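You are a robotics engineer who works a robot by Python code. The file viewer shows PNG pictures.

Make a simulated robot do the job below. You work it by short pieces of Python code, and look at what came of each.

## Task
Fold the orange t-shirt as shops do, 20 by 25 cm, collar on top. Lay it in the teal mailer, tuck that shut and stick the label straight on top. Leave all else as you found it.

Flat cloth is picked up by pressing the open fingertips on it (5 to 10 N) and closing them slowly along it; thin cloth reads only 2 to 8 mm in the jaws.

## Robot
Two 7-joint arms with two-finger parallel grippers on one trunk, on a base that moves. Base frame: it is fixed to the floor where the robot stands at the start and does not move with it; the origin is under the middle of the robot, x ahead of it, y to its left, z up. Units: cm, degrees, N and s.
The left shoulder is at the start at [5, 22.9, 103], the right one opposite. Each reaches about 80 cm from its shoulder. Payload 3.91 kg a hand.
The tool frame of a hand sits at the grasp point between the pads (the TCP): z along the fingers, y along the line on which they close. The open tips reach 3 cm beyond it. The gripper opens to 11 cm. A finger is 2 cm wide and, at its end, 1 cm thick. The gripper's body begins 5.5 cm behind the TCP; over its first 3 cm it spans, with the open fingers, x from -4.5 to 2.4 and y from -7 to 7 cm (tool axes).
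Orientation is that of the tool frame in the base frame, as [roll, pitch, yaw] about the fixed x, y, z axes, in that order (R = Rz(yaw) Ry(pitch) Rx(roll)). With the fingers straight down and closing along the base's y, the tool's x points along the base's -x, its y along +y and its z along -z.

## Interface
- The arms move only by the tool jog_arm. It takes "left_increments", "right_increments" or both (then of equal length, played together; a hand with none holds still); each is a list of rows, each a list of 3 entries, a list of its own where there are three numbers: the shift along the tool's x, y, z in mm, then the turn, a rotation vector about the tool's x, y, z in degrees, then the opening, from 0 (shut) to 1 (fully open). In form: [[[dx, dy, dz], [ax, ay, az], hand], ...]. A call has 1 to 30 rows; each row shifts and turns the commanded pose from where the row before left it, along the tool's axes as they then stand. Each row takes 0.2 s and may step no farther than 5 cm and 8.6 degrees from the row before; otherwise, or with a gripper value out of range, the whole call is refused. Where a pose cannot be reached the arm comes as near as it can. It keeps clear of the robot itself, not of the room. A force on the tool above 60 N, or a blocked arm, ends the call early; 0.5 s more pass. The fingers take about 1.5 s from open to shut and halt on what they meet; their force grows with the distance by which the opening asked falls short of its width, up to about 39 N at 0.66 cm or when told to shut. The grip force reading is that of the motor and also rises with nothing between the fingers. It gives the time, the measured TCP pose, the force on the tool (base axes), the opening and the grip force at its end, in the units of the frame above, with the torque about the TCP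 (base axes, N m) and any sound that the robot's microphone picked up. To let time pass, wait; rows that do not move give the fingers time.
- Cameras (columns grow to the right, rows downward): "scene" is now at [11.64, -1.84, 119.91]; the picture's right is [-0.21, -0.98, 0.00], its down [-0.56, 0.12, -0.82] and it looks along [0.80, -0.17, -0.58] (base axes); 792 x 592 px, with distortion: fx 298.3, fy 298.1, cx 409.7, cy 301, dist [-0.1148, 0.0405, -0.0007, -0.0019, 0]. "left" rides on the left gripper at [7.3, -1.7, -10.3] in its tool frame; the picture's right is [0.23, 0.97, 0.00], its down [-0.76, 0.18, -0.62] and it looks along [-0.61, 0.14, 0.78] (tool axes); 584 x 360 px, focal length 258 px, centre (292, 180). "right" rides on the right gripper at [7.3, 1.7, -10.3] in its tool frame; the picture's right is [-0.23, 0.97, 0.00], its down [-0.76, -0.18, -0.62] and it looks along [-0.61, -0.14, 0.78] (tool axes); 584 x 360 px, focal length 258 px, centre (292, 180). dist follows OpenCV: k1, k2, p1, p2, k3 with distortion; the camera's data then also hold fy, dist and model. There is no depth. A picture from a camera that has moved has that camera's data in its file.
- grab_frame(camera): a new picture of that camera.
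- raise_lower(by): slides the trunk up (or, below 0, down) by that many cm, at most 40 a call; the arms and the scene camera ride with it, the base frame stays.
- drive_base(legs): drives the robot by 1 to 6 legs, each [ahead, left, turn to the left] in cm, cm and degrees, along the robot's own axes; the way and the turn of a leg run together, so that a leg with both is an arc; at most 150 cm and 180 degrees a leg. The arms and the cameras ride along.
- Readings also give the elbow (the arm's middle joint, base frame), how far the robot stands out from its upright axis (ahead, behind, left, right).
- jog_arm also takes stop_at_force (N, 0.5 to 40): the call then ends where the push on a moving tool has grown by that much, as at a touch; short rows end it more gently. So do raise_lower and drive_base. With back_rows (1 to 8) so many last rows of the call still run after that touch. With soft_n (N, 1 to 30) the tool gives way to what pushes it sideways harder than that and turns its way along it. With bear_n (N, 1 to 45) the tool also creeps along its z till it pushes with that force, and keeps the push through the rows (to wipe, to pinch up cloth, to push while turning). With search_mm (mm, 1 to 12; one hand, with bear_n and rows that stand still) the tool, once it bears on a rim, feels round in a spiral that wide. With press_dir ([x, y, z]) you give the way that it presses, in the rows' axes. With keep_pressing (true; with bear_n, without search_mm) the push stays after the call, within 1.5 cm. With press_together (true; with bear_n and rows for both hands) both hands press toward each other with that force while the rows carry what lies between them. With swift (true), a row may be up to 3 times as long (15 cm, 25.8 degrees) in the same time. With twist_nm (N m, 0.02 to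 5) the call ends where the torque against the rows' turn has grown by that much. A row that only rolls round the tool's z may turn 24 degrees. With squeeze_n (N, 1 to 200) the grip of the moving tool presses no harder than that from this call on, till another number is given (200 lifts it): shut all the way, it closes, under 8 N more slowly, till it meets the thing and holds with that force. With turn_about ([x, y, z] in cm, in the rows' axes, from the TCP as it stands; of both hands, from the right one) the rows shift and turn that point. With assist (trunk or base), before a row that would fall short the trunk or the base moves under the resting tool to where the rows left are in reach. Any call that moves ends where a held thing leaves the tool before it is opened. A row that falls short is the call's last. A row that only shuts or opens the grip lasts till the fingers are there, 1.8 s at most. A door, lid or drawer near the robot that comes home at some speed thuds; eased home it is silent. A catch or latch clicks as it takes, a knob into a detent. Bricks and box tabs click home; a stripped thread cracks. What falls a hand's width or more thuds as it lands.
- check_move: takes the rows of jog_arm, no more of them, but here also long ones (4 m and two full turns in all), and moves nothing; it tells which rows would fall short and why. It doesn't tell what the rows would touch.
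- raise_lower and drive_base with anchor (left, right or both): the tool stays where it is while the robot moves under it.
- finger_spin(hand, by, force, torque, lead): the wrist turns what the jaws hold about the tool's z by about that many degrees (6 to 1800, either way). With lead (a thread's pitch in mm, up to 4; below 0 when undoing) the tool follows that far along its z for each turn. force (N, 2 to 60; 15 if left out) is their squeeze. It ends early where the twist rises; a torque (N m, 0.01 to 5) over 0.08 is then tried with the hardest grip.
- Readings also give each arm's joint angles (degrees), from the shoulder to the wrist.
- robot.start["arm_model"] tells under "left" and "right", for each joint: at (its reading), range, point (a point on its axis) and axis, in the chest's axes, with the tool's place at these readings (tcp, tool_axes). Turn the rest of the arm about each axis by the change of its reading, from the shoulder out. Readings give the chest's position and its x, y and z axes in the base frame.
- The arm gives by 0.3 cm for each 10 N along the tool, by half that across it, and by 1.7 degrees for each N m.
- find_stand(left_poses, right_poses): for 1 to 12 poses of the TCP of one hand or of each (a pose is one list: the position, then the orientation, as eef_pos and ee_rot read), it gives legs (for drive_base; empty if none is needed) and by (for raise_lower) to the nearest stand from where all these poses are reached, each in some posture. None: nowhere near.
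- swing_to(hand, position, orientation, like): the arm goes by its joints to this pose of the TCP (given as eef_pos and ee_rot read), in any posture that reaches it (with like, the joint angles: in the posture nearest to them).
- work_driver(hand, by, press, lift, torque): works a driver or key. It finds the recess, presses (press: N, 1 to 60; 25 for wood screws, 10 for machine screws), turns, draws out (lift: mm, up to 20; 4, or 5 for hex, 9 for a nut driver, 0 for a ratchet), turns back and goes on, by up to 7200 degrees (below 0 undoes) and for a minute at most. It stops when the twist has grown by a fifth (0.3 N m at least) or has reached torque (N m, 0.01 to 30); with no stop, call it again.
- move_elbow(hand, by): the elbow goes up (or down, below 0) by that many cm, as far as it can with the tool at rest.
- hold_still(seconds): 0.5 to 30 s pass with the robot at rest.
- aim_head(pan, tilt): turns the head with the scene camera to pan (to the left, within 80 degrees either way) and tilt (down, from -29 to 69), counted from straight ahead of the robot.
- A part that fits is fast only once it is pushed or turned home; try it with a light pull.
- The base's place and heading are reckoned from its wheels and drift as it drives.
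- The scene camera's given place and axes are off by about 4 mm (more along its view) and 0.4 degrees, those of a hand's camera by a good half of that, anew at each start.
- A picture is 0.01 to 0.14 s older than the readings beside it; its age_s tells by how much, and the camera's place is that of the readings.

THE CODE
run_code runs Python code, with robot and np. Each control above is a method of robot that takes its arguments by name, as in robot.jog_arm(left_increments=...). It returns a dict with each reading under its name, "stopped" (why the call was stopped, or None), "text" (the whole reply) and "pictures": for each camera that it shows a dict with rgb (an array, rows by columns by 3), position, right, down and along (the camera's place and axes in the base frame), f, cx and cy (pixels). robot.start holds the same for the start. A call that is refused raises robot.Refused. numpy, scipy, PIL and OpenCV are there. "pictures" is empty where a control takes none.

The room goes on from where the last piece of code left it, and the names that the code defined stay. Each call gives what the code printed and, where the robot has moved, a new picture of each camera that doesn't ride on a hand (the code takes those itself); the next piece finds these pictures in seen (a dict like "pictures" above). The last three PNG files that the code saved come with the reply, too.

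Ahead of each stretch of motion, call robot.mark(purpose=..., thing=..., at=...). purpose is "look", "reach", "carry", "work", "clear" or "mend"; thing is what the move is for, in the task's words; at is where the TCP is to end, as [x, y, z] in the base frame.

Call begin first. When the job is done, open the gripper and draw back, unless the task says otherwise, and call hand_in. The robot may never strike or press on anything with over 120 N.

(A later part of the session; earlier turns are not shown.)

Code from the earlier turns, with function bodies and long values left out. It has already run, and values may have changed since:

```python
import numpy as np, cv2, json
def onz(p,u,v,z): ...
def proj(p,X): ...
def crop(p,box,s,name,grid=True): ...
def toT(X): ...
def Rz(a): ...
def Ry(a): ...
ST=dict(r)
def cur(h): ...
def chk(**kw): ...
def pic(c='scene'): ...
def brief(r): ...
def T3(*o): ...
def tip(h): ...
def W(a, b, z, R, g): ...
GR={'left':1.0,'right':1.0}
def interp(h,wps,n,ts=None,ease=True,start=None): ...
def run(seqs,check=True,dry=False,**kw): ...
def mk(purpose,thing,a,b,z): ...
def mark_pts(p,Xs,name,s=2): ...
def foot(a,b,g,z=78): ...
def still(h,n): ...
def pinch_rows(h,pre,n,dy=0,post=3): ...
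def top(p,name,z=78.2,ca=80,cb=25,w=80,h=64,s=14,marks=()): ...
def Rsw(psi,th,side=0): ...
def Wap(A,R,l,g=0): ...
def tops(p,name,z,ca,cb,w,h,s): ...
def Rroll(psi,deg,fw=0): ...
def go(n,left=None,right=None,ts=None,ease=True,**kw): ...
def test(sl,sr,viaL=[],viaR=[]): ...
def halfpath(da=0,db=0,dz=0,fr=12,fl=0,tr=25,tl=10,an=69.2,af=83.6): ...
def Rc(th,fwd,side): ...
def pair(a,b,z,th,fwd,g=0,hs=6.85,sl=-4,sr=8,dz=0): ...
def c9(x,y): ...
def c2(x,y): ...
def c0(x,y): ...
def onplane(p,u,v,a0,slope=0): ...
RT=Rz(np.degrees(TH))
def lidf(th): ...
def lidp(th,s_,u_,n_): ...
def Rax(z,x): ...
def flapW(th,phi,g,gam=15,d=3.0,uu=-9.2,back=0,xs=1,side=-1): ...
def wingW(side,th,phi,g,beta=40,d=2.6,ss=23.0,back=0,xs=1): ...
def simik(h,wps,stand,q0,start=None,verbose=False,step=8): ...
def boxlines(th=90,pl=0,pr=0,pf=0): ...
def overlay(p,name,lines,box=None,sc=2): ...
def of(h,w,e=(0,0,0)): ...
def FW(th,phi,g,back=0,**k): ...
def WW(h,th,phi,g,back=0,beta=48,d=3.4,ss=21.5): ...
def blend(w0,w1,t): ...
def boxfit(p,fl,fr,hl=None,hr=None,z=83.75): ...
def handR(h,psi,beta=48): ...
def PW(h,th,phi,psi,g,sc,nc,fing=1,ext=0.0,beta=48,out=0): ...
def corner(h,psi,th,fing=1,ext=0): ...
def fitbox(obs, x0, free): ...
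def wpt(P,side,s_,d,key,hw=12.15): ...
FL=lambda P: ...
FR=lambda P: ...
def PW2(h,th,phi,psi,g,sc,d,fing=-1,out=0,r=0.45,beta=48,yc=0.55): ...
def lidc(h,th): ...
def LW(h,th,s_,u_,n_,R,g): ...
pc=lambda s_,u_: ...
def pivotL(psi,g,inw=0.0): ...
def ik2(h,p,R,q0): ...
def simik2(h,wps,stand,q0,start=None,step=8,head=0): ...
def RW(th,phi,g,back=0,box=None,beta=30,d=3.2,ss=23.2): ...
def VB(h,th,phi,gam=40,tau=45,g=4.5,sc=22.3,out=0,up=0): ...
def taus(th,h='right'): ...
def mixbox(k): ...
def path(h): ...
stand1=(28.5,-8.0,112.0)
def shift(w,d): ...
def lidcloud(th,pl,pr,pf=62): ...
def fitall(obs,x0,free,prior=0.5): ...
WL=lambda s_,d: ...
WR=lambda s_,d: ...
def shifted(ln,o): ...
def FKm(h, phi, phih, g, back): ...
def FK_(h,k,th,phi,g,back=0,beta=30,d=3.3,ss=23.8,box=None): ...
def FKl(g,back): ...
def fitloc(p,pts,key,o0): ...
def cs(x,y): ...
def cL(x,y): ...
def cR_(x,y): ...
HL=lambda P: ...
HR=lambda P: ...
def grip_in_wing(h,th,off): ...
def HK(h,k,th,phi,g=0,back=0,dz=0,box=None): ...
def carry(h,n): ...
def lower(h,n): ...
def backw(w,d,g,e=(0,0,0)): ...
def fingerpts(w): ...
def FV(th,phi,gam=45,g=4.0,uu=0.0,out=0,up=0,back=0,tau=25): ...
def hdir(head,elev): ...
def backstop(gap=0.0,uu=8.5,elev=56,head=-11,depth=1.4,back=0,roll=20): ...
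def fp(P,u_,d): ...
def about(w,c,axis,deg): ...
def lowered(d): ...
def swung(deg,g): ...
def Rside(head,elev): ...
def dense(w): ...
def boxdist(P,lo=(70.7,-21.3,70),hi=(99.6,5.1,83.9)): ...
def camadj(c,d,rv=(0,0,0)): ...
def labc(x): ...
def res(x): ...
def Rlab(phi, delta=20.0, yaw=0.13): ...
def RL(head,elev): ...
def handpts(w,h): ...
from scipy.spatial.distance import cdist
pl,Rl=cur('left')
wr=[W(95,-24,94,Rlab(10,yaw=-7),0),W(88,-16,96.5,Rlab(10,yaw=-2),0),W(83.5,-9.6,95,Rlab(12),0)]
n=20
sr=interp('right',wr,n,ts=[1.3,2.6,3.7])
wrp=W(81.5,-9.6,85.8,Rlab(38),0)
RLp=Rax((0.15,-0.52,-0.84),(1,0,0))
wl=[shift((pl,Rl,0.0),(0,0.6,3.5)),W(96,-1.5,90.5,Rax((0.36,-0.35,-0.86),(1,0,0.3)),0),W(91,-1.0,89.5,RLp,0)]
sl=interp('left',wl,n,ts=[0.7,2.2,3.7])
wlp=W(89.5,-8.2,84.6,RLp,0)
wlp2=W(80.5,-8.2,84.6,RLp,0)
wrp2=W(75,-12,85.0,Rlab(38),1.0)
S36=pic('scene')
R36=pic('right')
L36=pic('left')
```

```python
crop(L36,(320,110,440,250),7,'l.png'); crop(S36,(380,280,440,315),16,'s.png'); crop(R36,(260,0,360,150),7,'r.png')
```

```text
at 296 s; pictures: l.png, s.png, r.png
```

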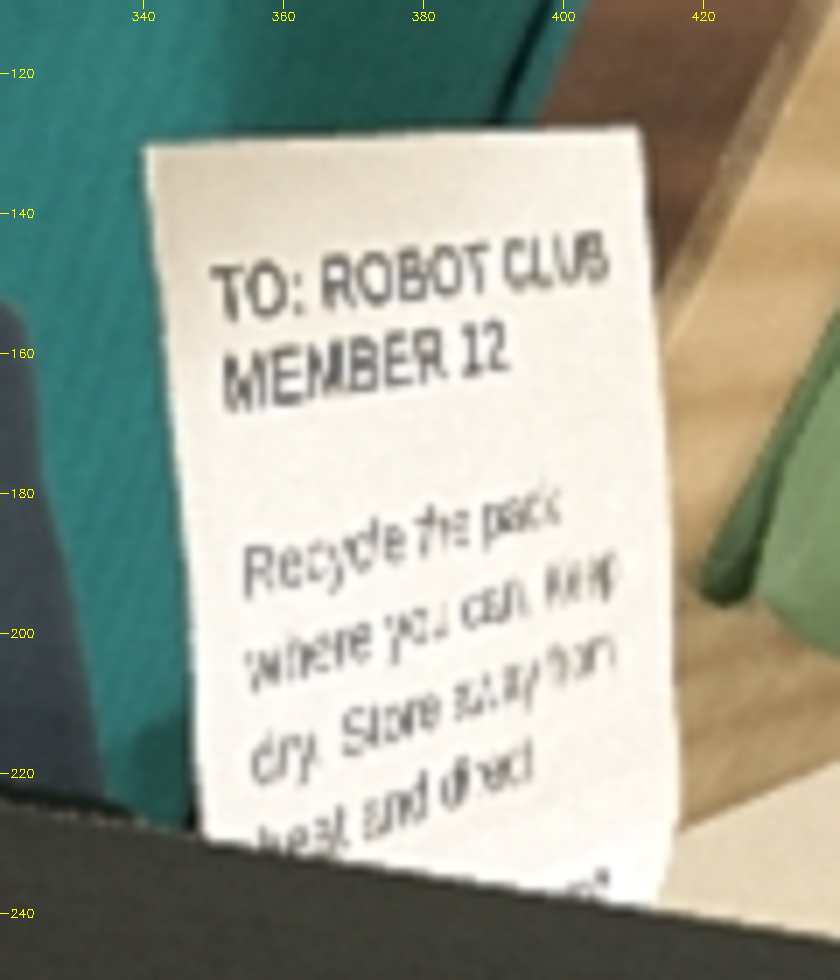

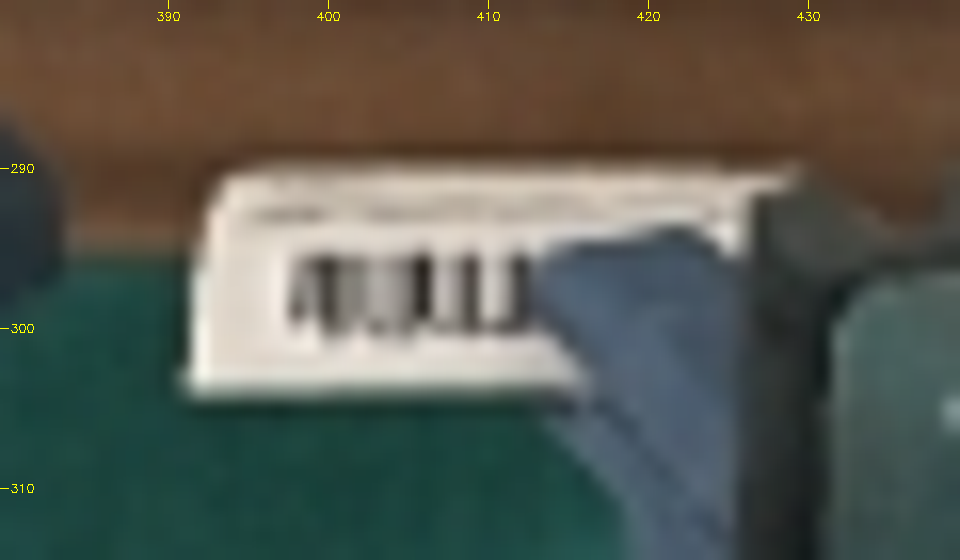

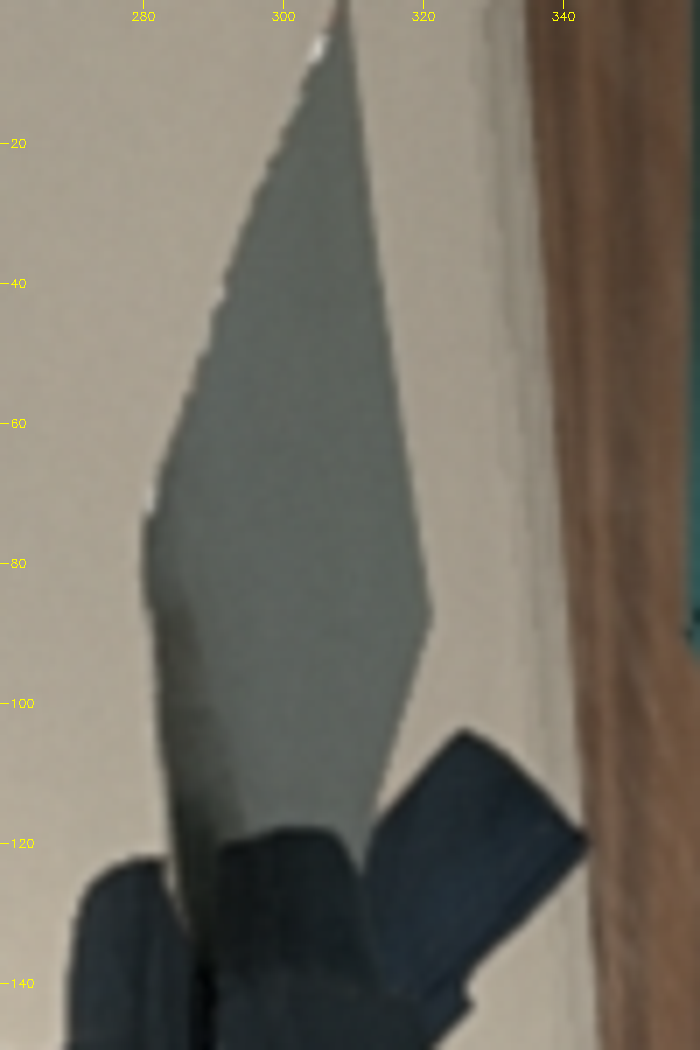

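```python
print('RL',T3((L36,340,130.3),(R36,321.3,87)),'RR',T3((L36,410.8,127.5),(R36,308.5,-5)))
for z in(89.5,90,90.5):
    a=toT(onz(L36,340,130.3,z)); b=toT(onz(L36,410.8,127.5,z)); print(z,a,b,np.linalg.norm(a-b),np.degrees(np.arctan2(*(a-b)[[1,0]]))-90)
# box in the left camera
for nm,pts in(('left gap',[(160.5,0),(165.3,198)]),('left outer',[(124.5,0),(140,190)]),('right outer',[(436.5,32),(396.5,127)]),('rear',[(345,0),(436.5,32)])):
    a,b=[toT(onz(L36,u,v,83.9)) for u,v in pts]; print(nm,a,b,np.degrees(np.arctan2(*(a-b)[[1,0]])))
# scene
for nm,pts,z in(('label front',[(391.2,304.2),(415,304.3)],95.35),('box front',[(337.3,395.3),(486.7,395.6)],83.9),('box rear',[(358,295.5),(465,295.5)],83.9)):
    a,b=[toT(onz(S36,u,v,z)) for u,v in pts]; print(nm,a,b,np.degrees(np.arctan2(*(a-b)[[1,0]]))-90)
p,R=cur('right'); print('tips in scene',proj(S36,p+R@np.array([-1,-1,3])),proj(S36,p+R@np.array([1,-1,3])))
print('box RL corner from right cam', toT(onz(R36,358.5,88,83.9)), T3((R36,358.5,88),(S36,358,295.5)))
pl,Rl=cur('left'); print('left tips in right cam',[np.round(proj(R36,pl+Rl@np.array([x,y,3]))[0]) for x in(-1,1) for y in(-1,1)])
```

```text
RL (array([92.25, -4.22, 90.4 ]), [0.5, 0.5]) RR (array([ 92.26, -12.21,  90.31]), [0.4, 0.4])
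89.5 [91.65 -4.68 89.5 ] [ 91.9  -12.96  89.5 ] 8.278287496963804 1.7500462486494825
90 [91.85 -4.12 90.  ] [ 92.09 -12.02  90.  ] 7.906730607513006 1.7500462486496104
90.5 [92.06 -3.55 90.5 ] [ 92.29 -11.08  90.5 ] 7.535173718062214 1.750046248649653
left gap [96.23  4.82 83.9 ] [84.08  4.71 83.9 ] 0.5091277504611591
left outer [95.85  6.37 83.9 ] [85.03  6.27 83.9 ] 0.5279495387978882
right outer [ 99.66 -19.96  83.9 ] [ 89.74 -20.32  83.9 ] 2.0482982894873354
rear [99.17 -7.12 83.9 ] [ 99.66 -19.96  83.9 ] 92.18578874901496
label front [81.63 -4.51 95.35] [81.61 -8.75 95.35] -0.21409839978078082
box front [70.34  4.82 83.9 ] [ 70.3  -21.35  83.9 ] -0.09115138509628196
box rear [99.41  5.14 83.9 ] [ 99.49 -21.58  83.9 ] 0.1760519484393086
tips in scene [[414.42 295.6 ]] [[424.61 293.99]]
box RL corner from right cam [99.42  3.81 83.9 ] (array([100.86,   5.37,  83.05]), [0.21, 0.21])
left tips in right cam [array([351., 130.]), array([341., 122.]), array([342., 118.]), array([331., 110.])]
at 296 s; pictures: none, as the robot has not moved
```

```python
wr=[W(82.8,-9.5,89.7,Rlab(22),0),W(81.7,-9.5,87.5,Rlab(29),0),W(81.2,-9.5,85.9,Rlab(35),0)]
wl=[W(90.6,-2.5,89.3,RLp,0),W(89.6,-7.7,86.6,RLp,0)]
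n=14
sr=interp('right',wr,n,ts=[1.5,2.3,3.1]); sl=interp('left',wl,n,ts=[1.9,3.1])
print([round(boxdist(handpts(b,'right')[32:]).min(),1) for b in sr],boxdist(handpts(sr[-1],'right')[:32]).min(),min(cdist(handpts(a,'left'),handpts(b,'right')).min() for a,b in zip(sl,sr)))
mk('carry','label',81.2,-9.5,85.9)
r=run({'left':sl,'right':sr})
S37=pic('scene'); R37=pic('right'); L37=pic('left')
crop(S37,(330,260,500,420),6,'s.png'); crop(R37,(0,0,584,360),2,'r.png'); crop(L37,(0,0,584,360),2,'l.png')
```

```text
[np.float64(5.6), np.float64(5.1), np.float64(4.6), np.float64(4.0), np.float64(3.4), np.float64(2.7), np.float64(2.2), np.float64(1.8), np.float64(1.4), np.float64(1.1), np.float64(0.9), np.float64(0.8), np.float64(0.7), np.float64(0.6)] 0.9846732607419995 6.108059605344264
t 299.1 stopped: None
l T [89.1  -6.12 89.15] rot [148.0, -7.4, -6.2] F [-0.2, 0.1, 0.0] w 0.0 gf 3.2 q [73.8, 16.8, -72.9, 61.4, 89.0, -65.6, -139.5]
r T [ 78.92 -10.54  87.51] rot [-123.4, 11.7, -84.5] F [0.2, 0.8, -0.3] w 0.03 gf 27.3 q [57.4, 33.2, -81.3, 113.9, 10.4, -61.9, -8.9]
["left joints allow a turn about the tool's z of: [30.0, -310.0]", "right joints allow a turn about the tool's z of: [180.0, -230.0]"]
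 tip left [89.55 -7.68 86.63]
 tip right [81.23 -9.51 85.89]
at 299 s; pictures: scene, s.png, r.png, l.png
```

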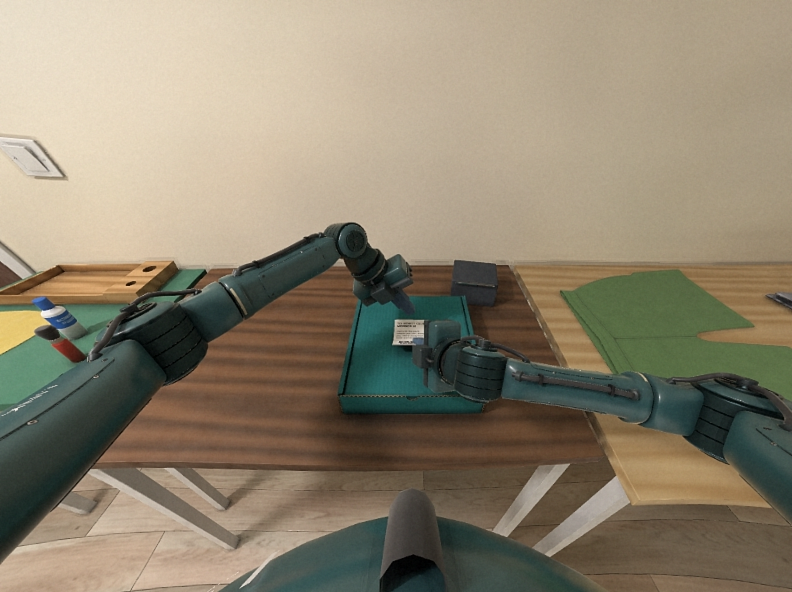

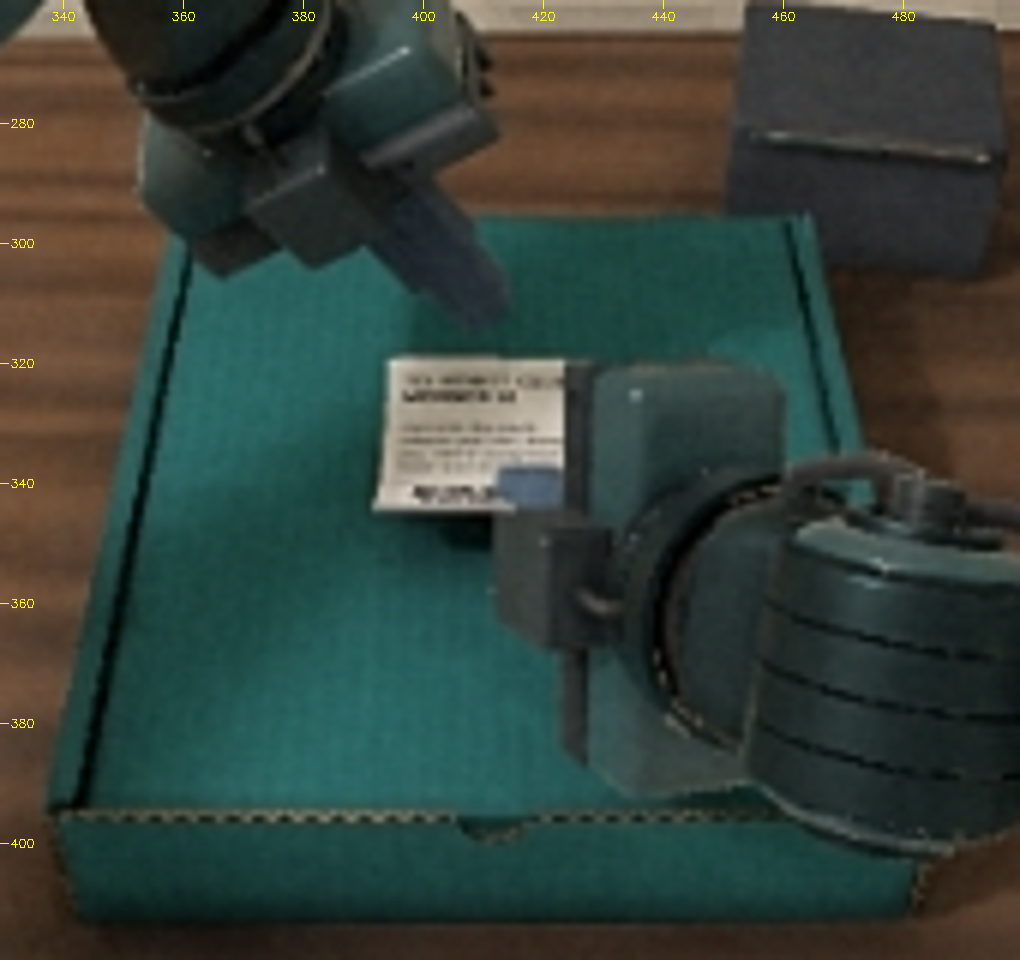

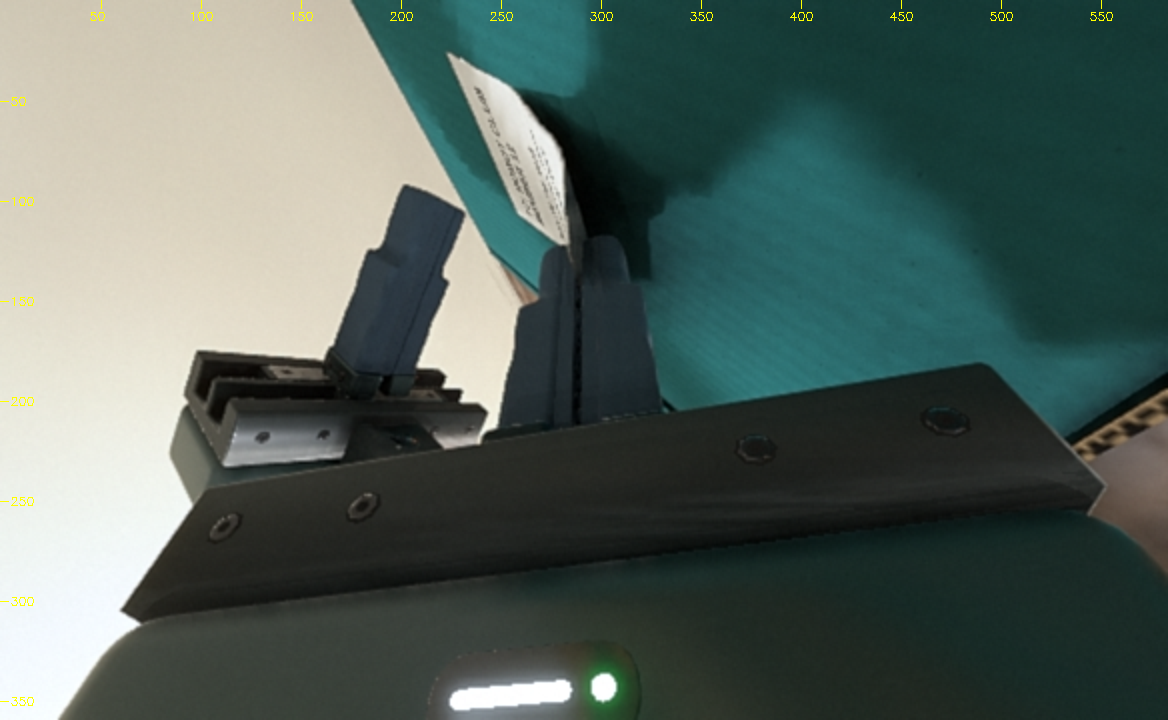

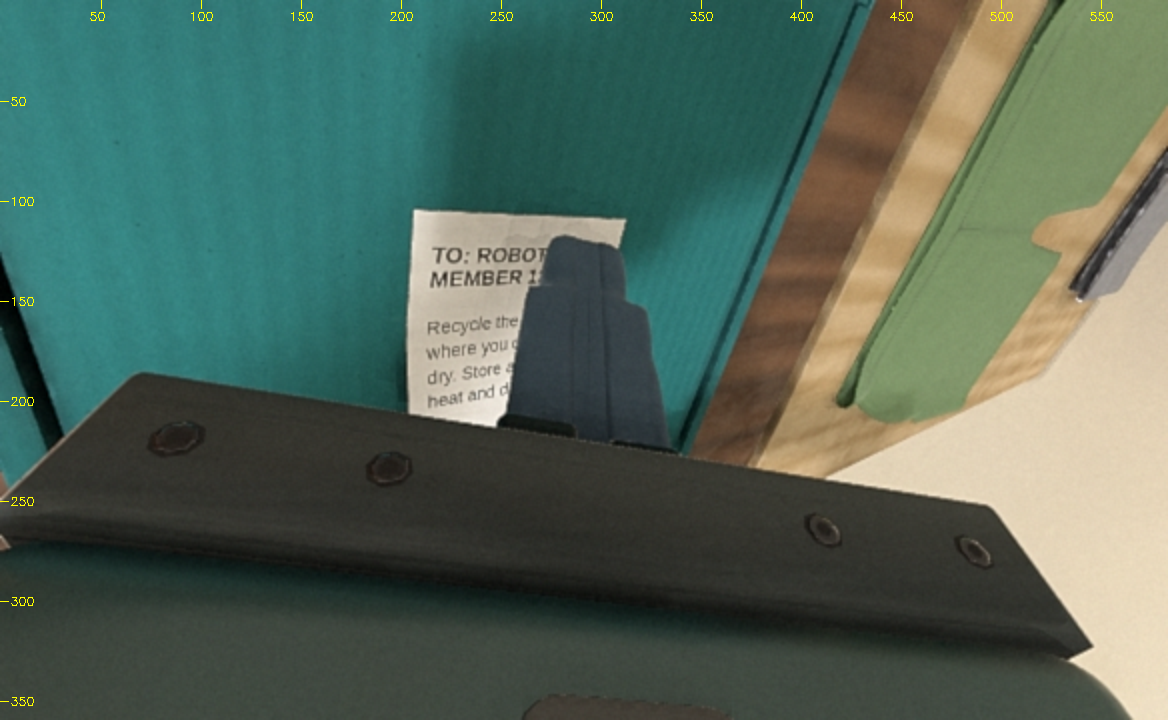

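```python
a=toT(onz(L37,206.5,104.3,83.9)); b=toT(onz(L37,312.5,109,83.9)); print(a,b,np.linalg.norm(a-b),np.degrees(np.arctan2(*(a-b)[[1,0]]))-90)
c=toT(onz(L37,202.5,180,84.0)); print(c,np.degrees(np.arctan2(*(a-c)[[1,0]])))
a,b=[toT(onz(L37,u,v,83.9)) for u,v in((436,1),(345,226))]; print(a,b,np.degrees(np.arctan2(*(a-b)[[1,0]])))
a,b=[toT(onz(S37,u,v,83.9)) for u,v in((394.3,319.2),(423,319.3))]; print(a,b)
P=fingerpts((*cur('left'),0))[:28]; print(P[np.argsort(P[:,2])[:3]])
```

```text
[90.55 -3.49 83.9 ] [ 90.66 -10.96  83.9 ] 7.468494286168816 0.8705453888900934
[85.78 -3.52 84.  ] 0.4351908453795961
[ 99.35 -20.03  83.9 ] [ 77.17 -20.59  83.9 ] 1.4288337173433079
[90.56 -4.29 83.9 ] [ 90.55 -10.76  83.9 ]
[[88.56 -6.91 85.97]
 [90.54 -6.75 86.23]
 [88.56 -7.76 86.5 ]]
at 299 s; pictures: none, as the robot has not moved
```

```python
mk('work','label',90.7,-8.0,84.5)
r=go(4,left=[W(90.7,-8.0,85.0,RLp,0)])
pl,Rl=cur('left'); dn=[float(x) for x in Rl.T@np.array([0,0,-1.])]
r=robot.jog_arm(left_increments=[[[0,0,0],[0,0,0],0.0]]*6,bear_n=6,press_dir=dn,keep_pressing=True); brief(r); print(tip('left'))
S38=pic('scene'); R38=pic('right'); L38=pic('left')
crop(S38,(330,260,500,420),6,'s.png'); crop(R38,(150,0,400,200),4,'r.png'); crop(L38,(100,20,450,260),3,'l.png')
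```

```text
t 300.2 stopped: None
l T [90.24 -6.47 87.42] rot [147.9, -7.3, -6.3] F [-0.1, 0.1, 0.0] w 0.0 gf 2.7 q [72.9, 13.8, -72.5, 55.2, 89.2, -64.8, -143.6]
r T [ 78.92 -10.53  87.52] rot [-123.4, 11.7, -84.5] F [0.4, 0.5, -0.5] w 0.03 gf 27.3 q [57.4, 33.2, -81.3, 113.9, 10.3, -61.9, -8.9]
["left joints allow a turn about the tool's z of: [20.0, -310.0]"]
 tip left [90.69 -8.03 84.9 ]
t 301.6 stopped: None
l T [90.31 -6.4  86.59] rot [147.7, -7.0, -6.2] F [-1.1, 1.2, 5.9] w 0.0 gf 2.4 q [72.0, 13.3, -72.2, 53.8, 89.3, -64.3, -144.8]
r T [ 78.92 -10.53  87.52] rot [-123.4, 11.6, -84.6] F [1.4, 0.7, -0.7] w 0.03 gf 26.9 q [57.3, 33.1, -81.3, 113.8, 10.3, -61.9, -8.9]
["left joints allow a turn about the tool's z of: [20.0, -310.0]"]
[90.75 -7.97 84.07]
at 302 s; pictures: scene, s.png, r.png, l.png
```

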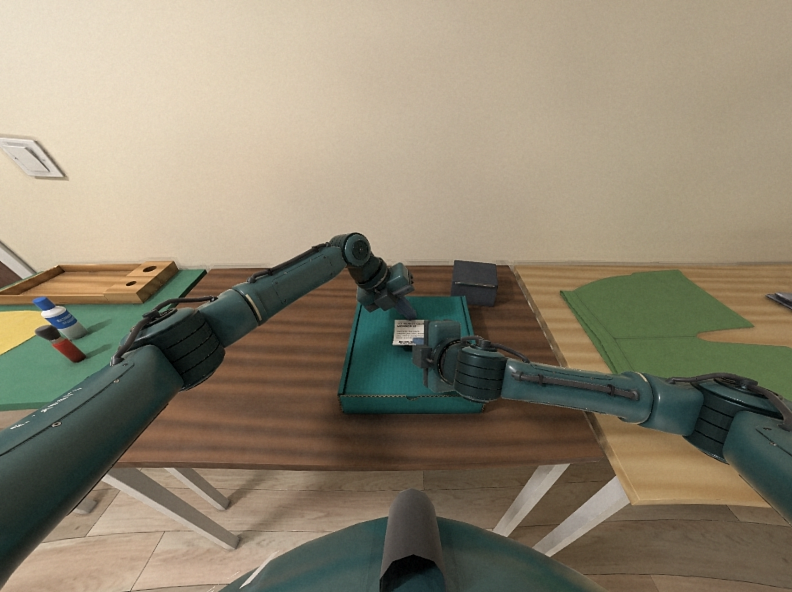

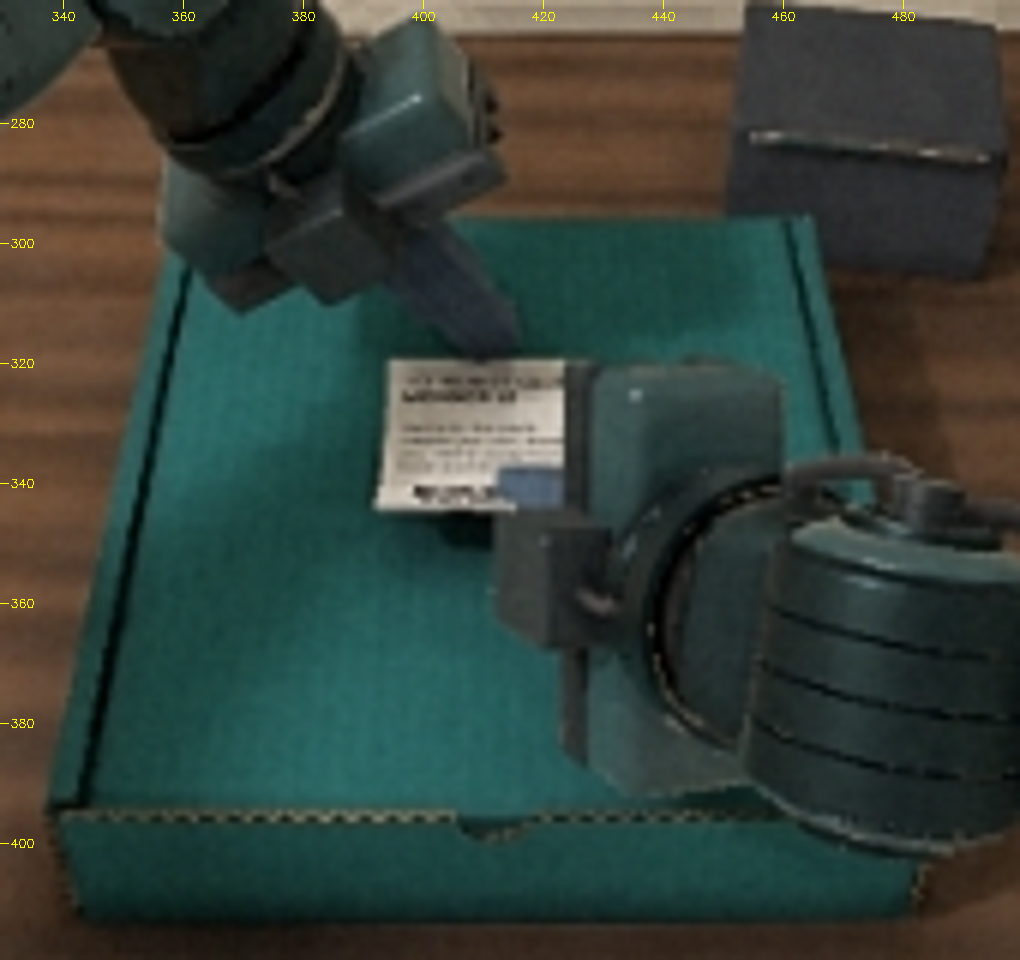

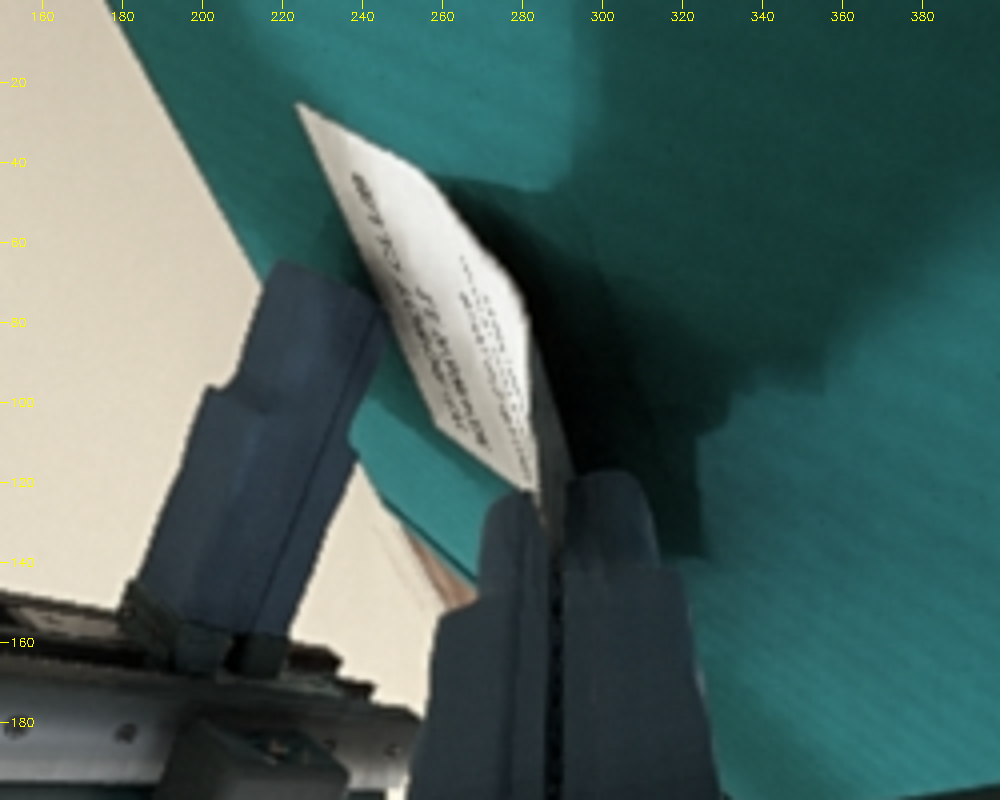

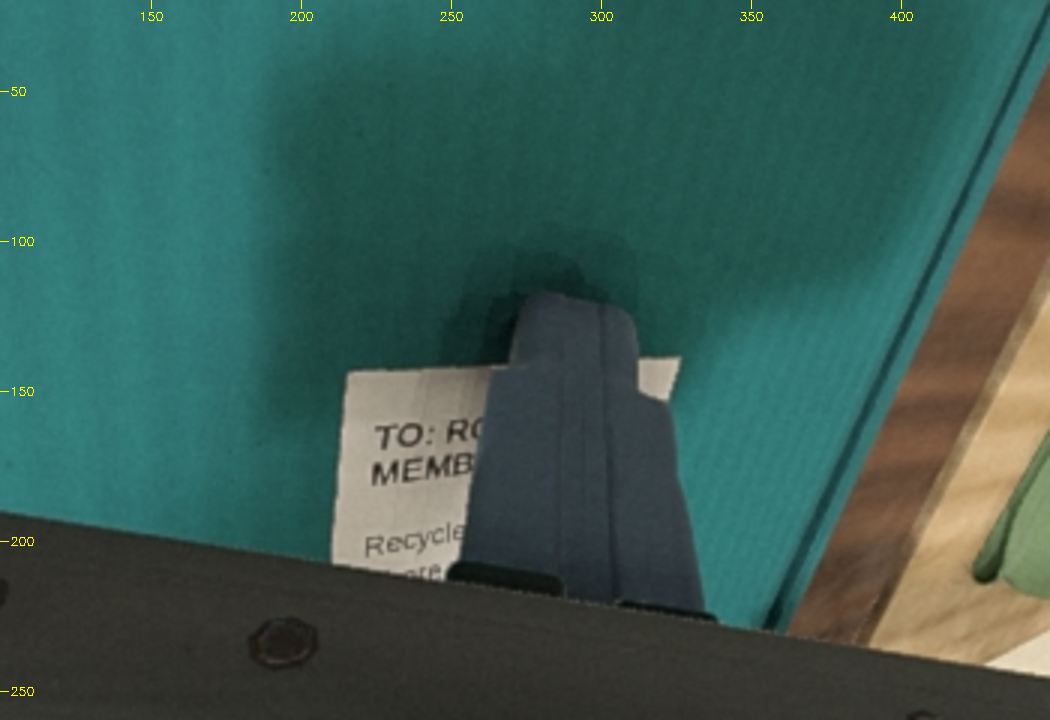

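```python
mk('work','label',89.4,-8.0,84.1)
pl,Rl=cur('left'); w0=(pl,Rl,0.0)
r=go(3,left=[shift(w0,(-0.2,0,0.6)),shift(w0,(-1.35,0,0.55))],ease=False)
pl,Rl=cur('left'); dn=[float(x) for x in Rl.T@np.array([0,0,-1.])]
r=robot.jog_arm(left_increments=[[[0,0,0],[0,0,0],0.0]]*6,bear_n=6,press_dir=dn,keep_pressing=True); brief(r); print(tip('left'))
S39=pic('scene'); R39=pic('right'); L39=pic('left')
crop(S39,(330,260,500,420),6,'s.png'); crop(R39,(150,0,400,200),4,'r.png'); crop(L39,(100,20,450,260),3,'l.png')
```

```text
t 302.6 stopped: None
l T [88.9  -6.43 86.85] rot [147.9, -7.0, -6.2] F [-0.2, 0.3, 0.2] w 0.0 gf 2.6 q [71.4, 15.9, -72.7, 60.1, 87.9, -64.2, -140.7]
r T [ 78.91 -10.52  87.54] rot [-123.4, 11.6, -84.5] F [0.3, 0.8, -0.4] w 0.03 gf 27.1 q [57.4, 33.2, -81.3, 113.9, 10.4, -62.0, -8.9]
["left joints allow a turn about the tool's z of: [30.0, -310.0]"]
 tip left [89.34 -7.99 84.33]
t 304.0 stopped: None
l T [88.89 -6.41 86.6 ] rot [147.7, -7.0, -6.2] F [-1.0, 1.3, 5.8] w 0.0 gf 2.8 q [71.1, 15.8, -72.5, 59.8, 87.9, -63.9, -141.2]
r T [ 78.91 -10.52  87.52] rot [-123.4, 11.5, -84.5] F [1.2, 0.7, -0.8] w 0.03 gf 27.2 q [57.4, 33.1, -81.3, 113.8, 10.3, -62.0, -8.9]
["left joints allow a turn about the tool's z of: [30.0, -310.0]"]
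[89.32 -7.98 84.08]
at 304 s; pictures: scene, s.png, r.png, l.png
```

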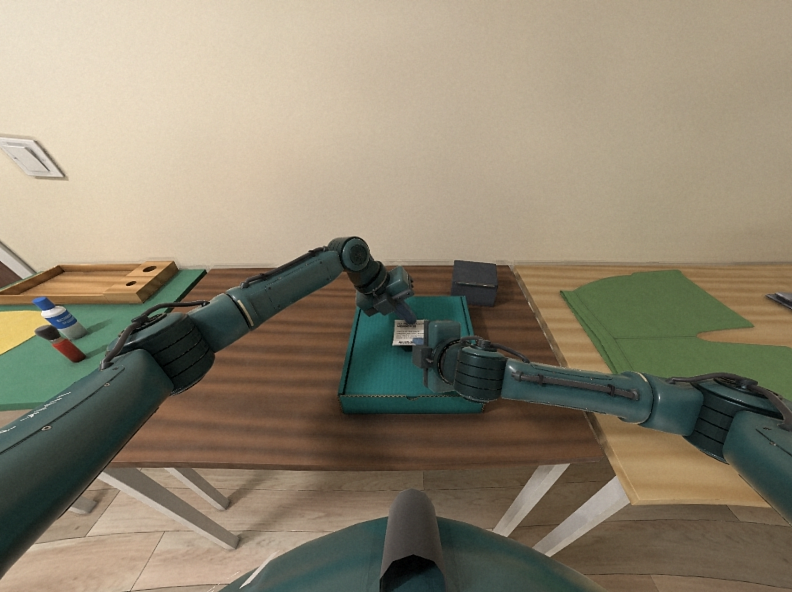

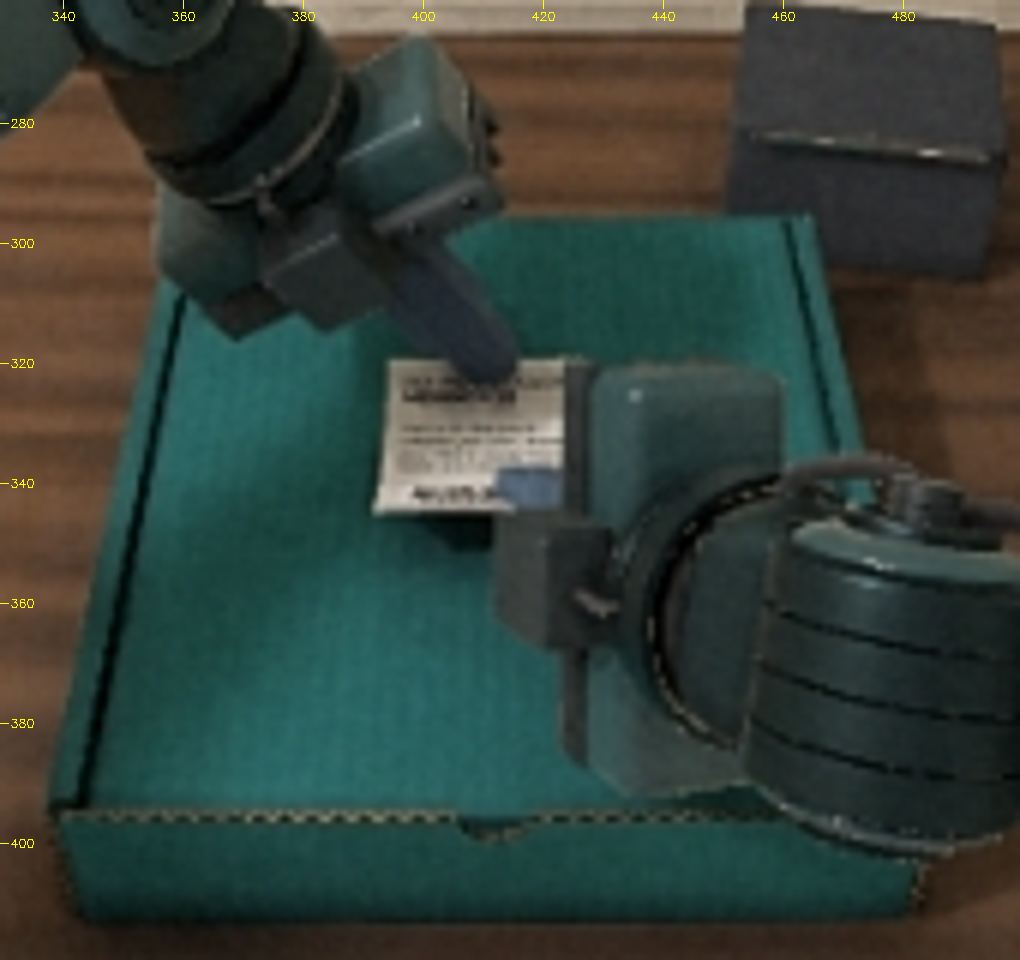

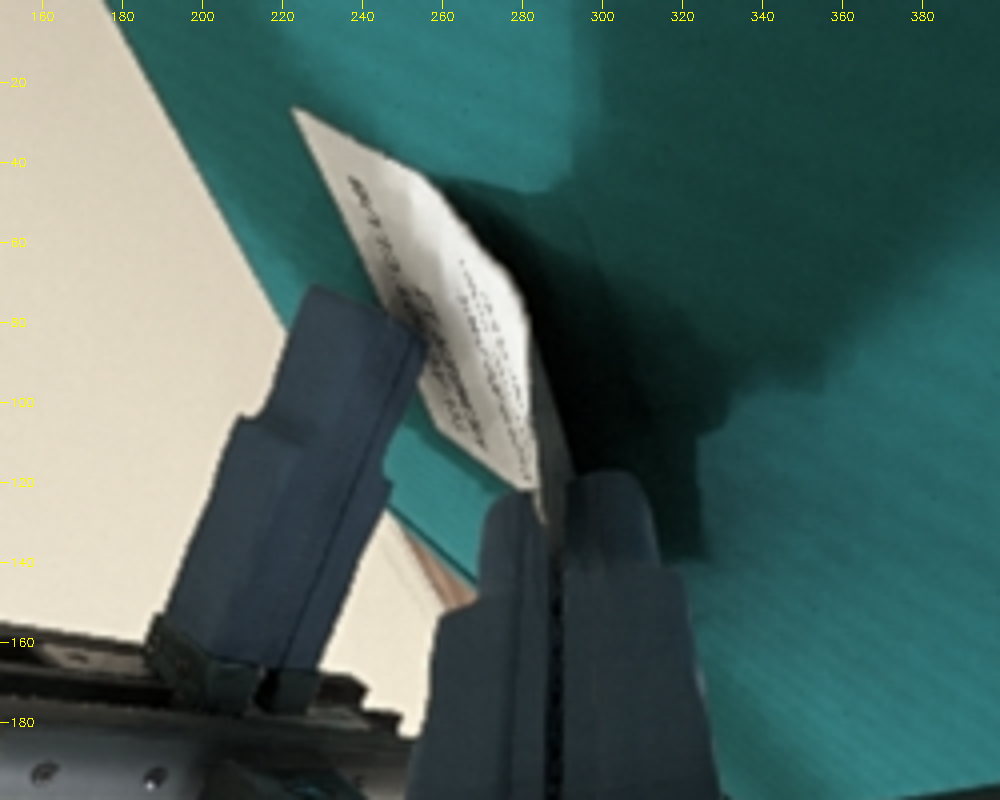

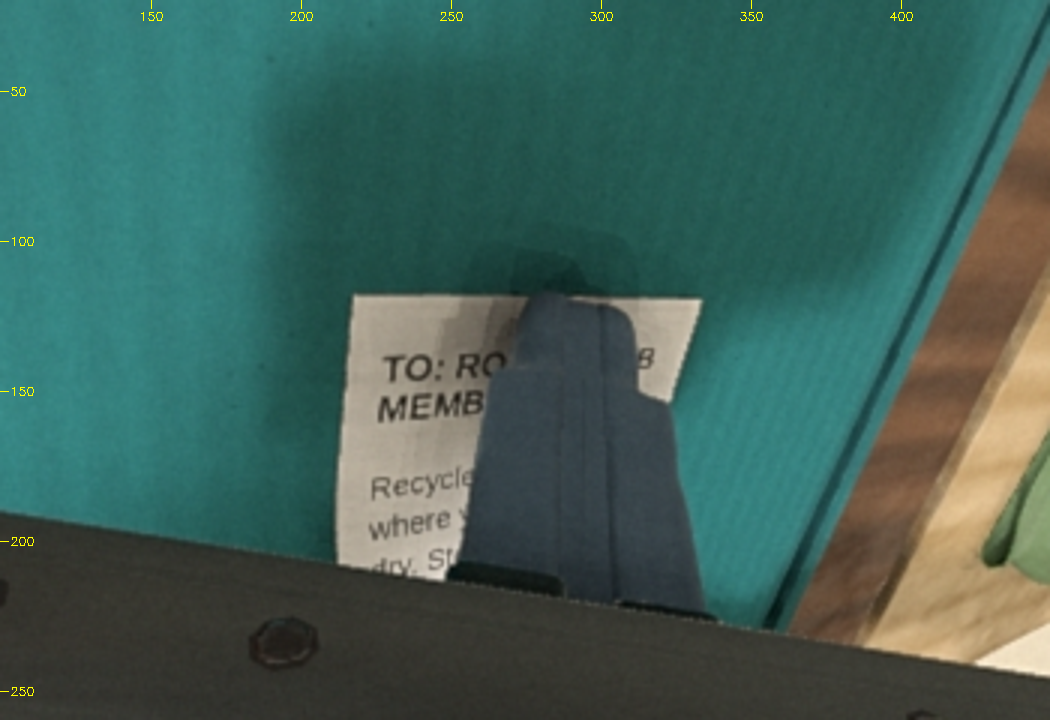

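```python
p,R=cur('right'); wo=(p,R,1.0/11)
d=np.array([-np.cos(np.radians(33)),0,np.sin(np.radians(33))])
wa=shift(wo,2.5*d); wb=W(76.5,-11.3,86.9,Rlab(35),1.0); wc=W(74.5,-12.3,85.6,Rlab(35),1.0)
seq=[wo]+interp('right',[wa,wb,wc],10,start=wo)
mk('clear','label',74.5,-12.3,85.6)
r=run({'right':seq})
P=fingerpts((*cur('right'),GR['right']))[:28]; print(P[np.argsort(P[:,2])[:3]])
S40=pic('scene'); R40=pic('right'); L40=pic('left')
crop(S40,(330,260,500,420),6,'s.png'); crop(R40,(100,0,450,200),3,'r.png'); crop(L40,(100,20,450,260),3,'l.png')
```

```text
t 306.9 stopped: None
l T [88.89 -6.41 86.6 ] rot [147.7, -7.1, -6.2] F [-0.6, 1.2, 5.6] w 0.0 gf 2.4 q [71.1, 15.8, -72.5, 59.8, 87.9, -63.9, -141.2]
r T [ 72.11 -13.35  87.3 ] rot [-123.3, 11.5, -84.0] F [0.5, 0.6, -0.5] w 1.04 gf 0.1 q [51.8, 41.2, -82.6, 128.5, 3.8, -67.3, -5.9]
["right joints allow a turn about the tool's z of: [190.0, -230.0]"]
 tip right [ 74.42 -12.32  85.69]
[[ 73.84 -13.25  84.26]
 [ 73.27 -11.38  84.66]
 [ 71.96 -13.94  84.84]]
at 307 s; pictures: scene, s.png, r.png, l.png
```

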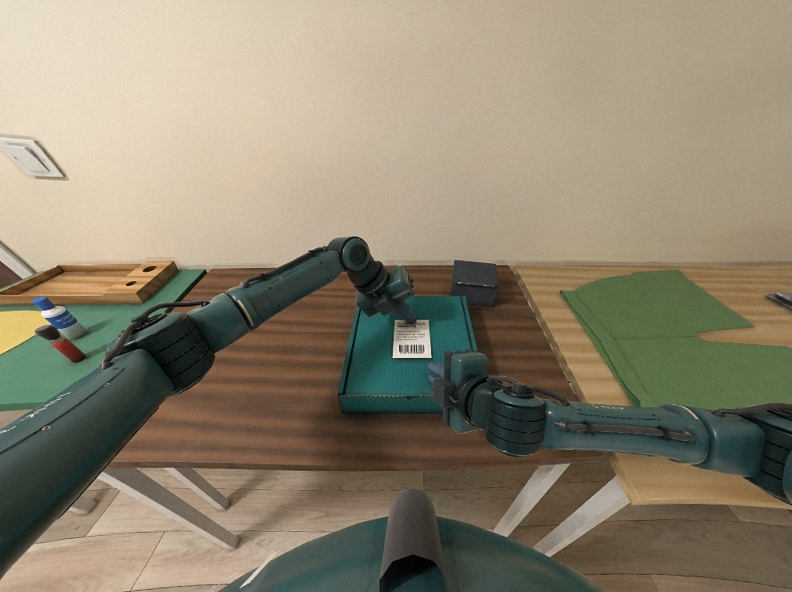

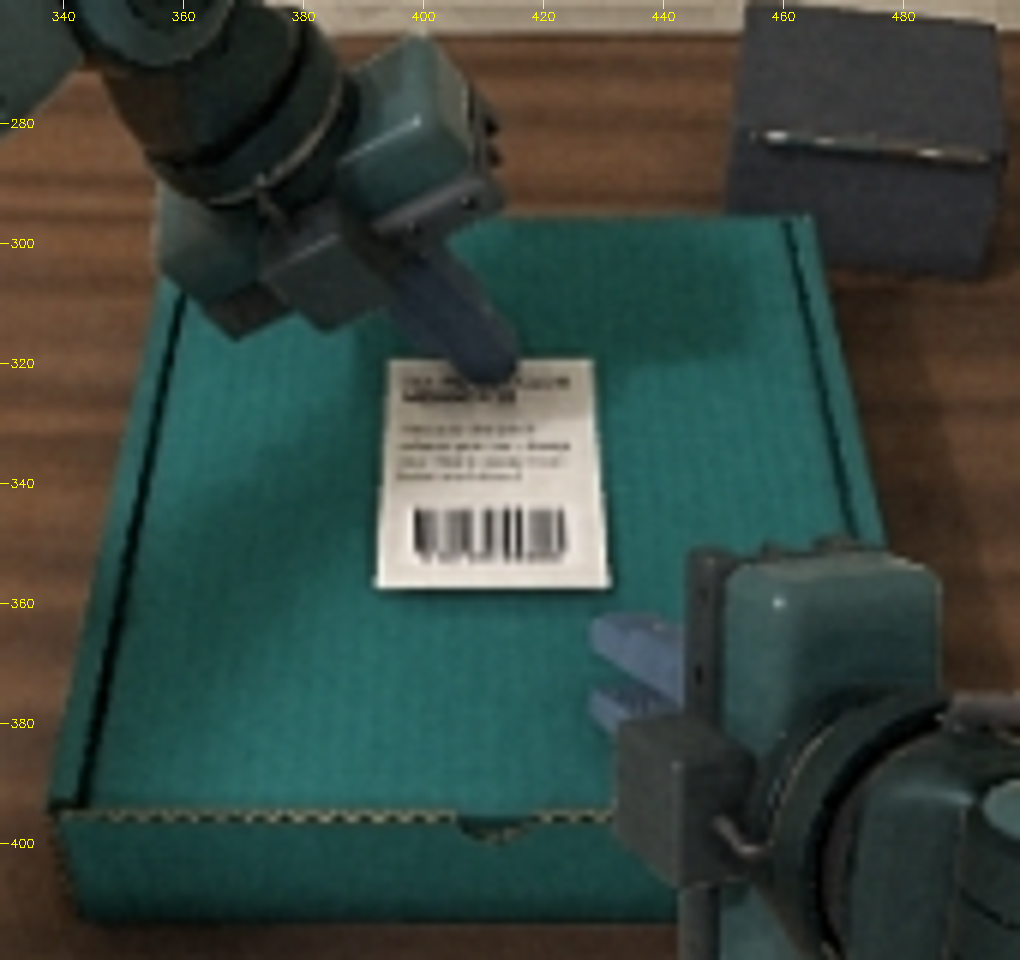

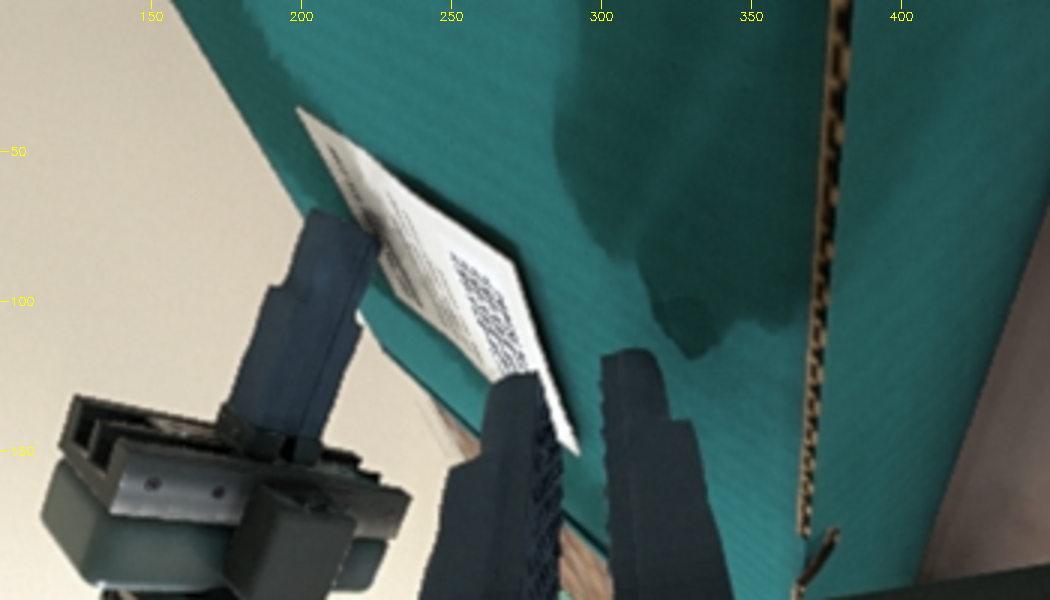

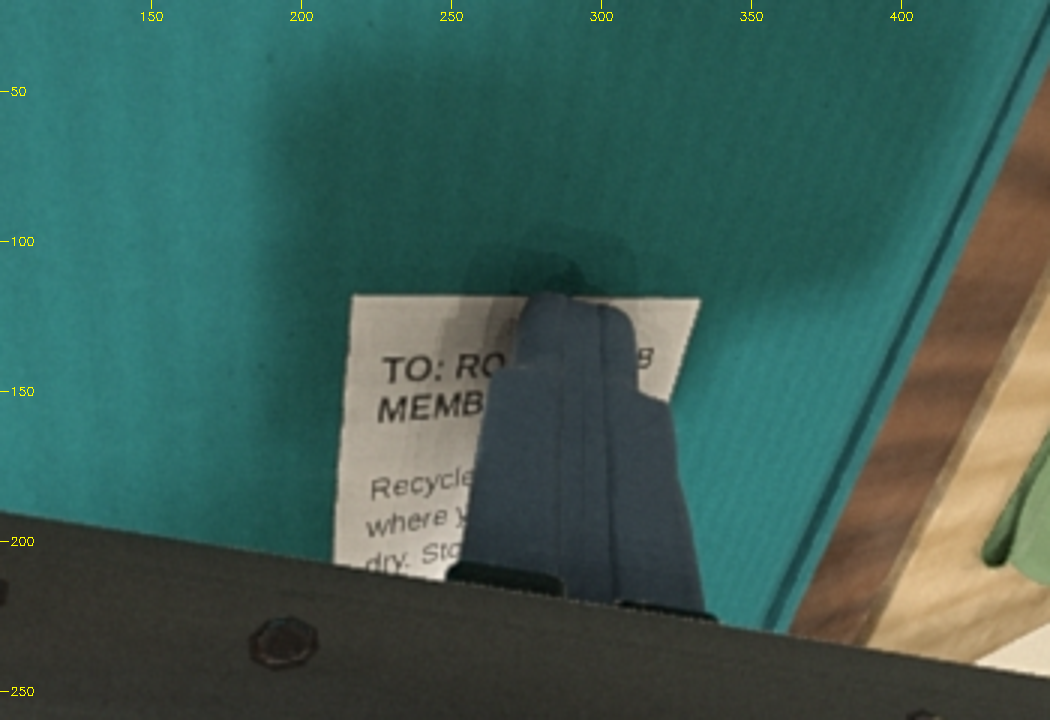

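```python
mk('work','teal mailer',74.4,-12.3,84.9)
p,R=cur('right'); dnr=[float(x) for x in R.T@np.array([0,0,-1.])]
r=robot.jog_arm(right_increments=[[[0,0,0],[0,0,0],GR['right']]]*6,bear_n=9,press_dir=dnr,keep_pressing=True); brief(r); print(tip('right'))
pl,Rl=cur('left'); w0=(pl,Rl,0.0); w1=shift(w0,(-9.0,0,0))
print(cdist(handpts(w1,'left'),handpts((*cur('right'),GR['right']),'right')).min())
if ST['right_wrist_force'][2]>5:
    mk('work','label',80.3,-8.0,84.1)
    dn=[float(x) for x in Rl.T@np.array([0,0,-1.])]
    r=run({'left':interp('left',[w1],20)+[w1]},bear_n=6,press_dir=dn)
S41=pic('scene'); R41=pic('right'); L41=pic('left')
crop(S41,(330,260,500,420),6,'s.png'); crop(R41,(100,0,450,200),3,'r.png'); crop(L41,(0,0,584,360),2,'l.png')
```

```text
t 308.3 stopped: None
l T [88.89 -6.41 86.61] rot [147.7, -7.2, -6.2] F [0.2, 0.7, 5.2] w 0.0 gf 2.9 q [71.0, 15.8, -72.5, 59.7, 87.9, -63.8, -141.2]
r T [ 72.13 -13.39  86.4 ] rot [-122.7, 11.5, -83.9] F [-2.9, -0.9, 8.8] w 0.96 gf 0.1 q [50.4, 41.2, -83.1, 127.4, 1.4, -65.9, -5.4]
["right joints allow a turn about the tool's z of: [190.0, -230.0]"]
[ 74.45 -12.35  84.81]
4.657401810857948
t 312.7 stopped: None
l T [80.17 -6.33 86.52] rot [147.6, -7.7, -5.9] F [5.5, 0.4, 5.8] w 0.0 gf 2.8 q [66.6, 27.9, -74.5, 88.9, 79.2, -61.6, -122.2]
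r T [ 72.13 -13.38  86.39] rot [-122.8, 11.5, -83.8] F [-3.3, -1.1, 9.3] w 0.96 gf 0.0 q [50.4, 41.2, -83.0, 127.5, 1.4, -65.9, -5.4]
["left joints allow a turn about the tool's z of: [50.0, -330.0]"]
 tip left [80.64 -7.9  84.01]
at 313 s; pictures: scene, s.png, r.png, l.png
```

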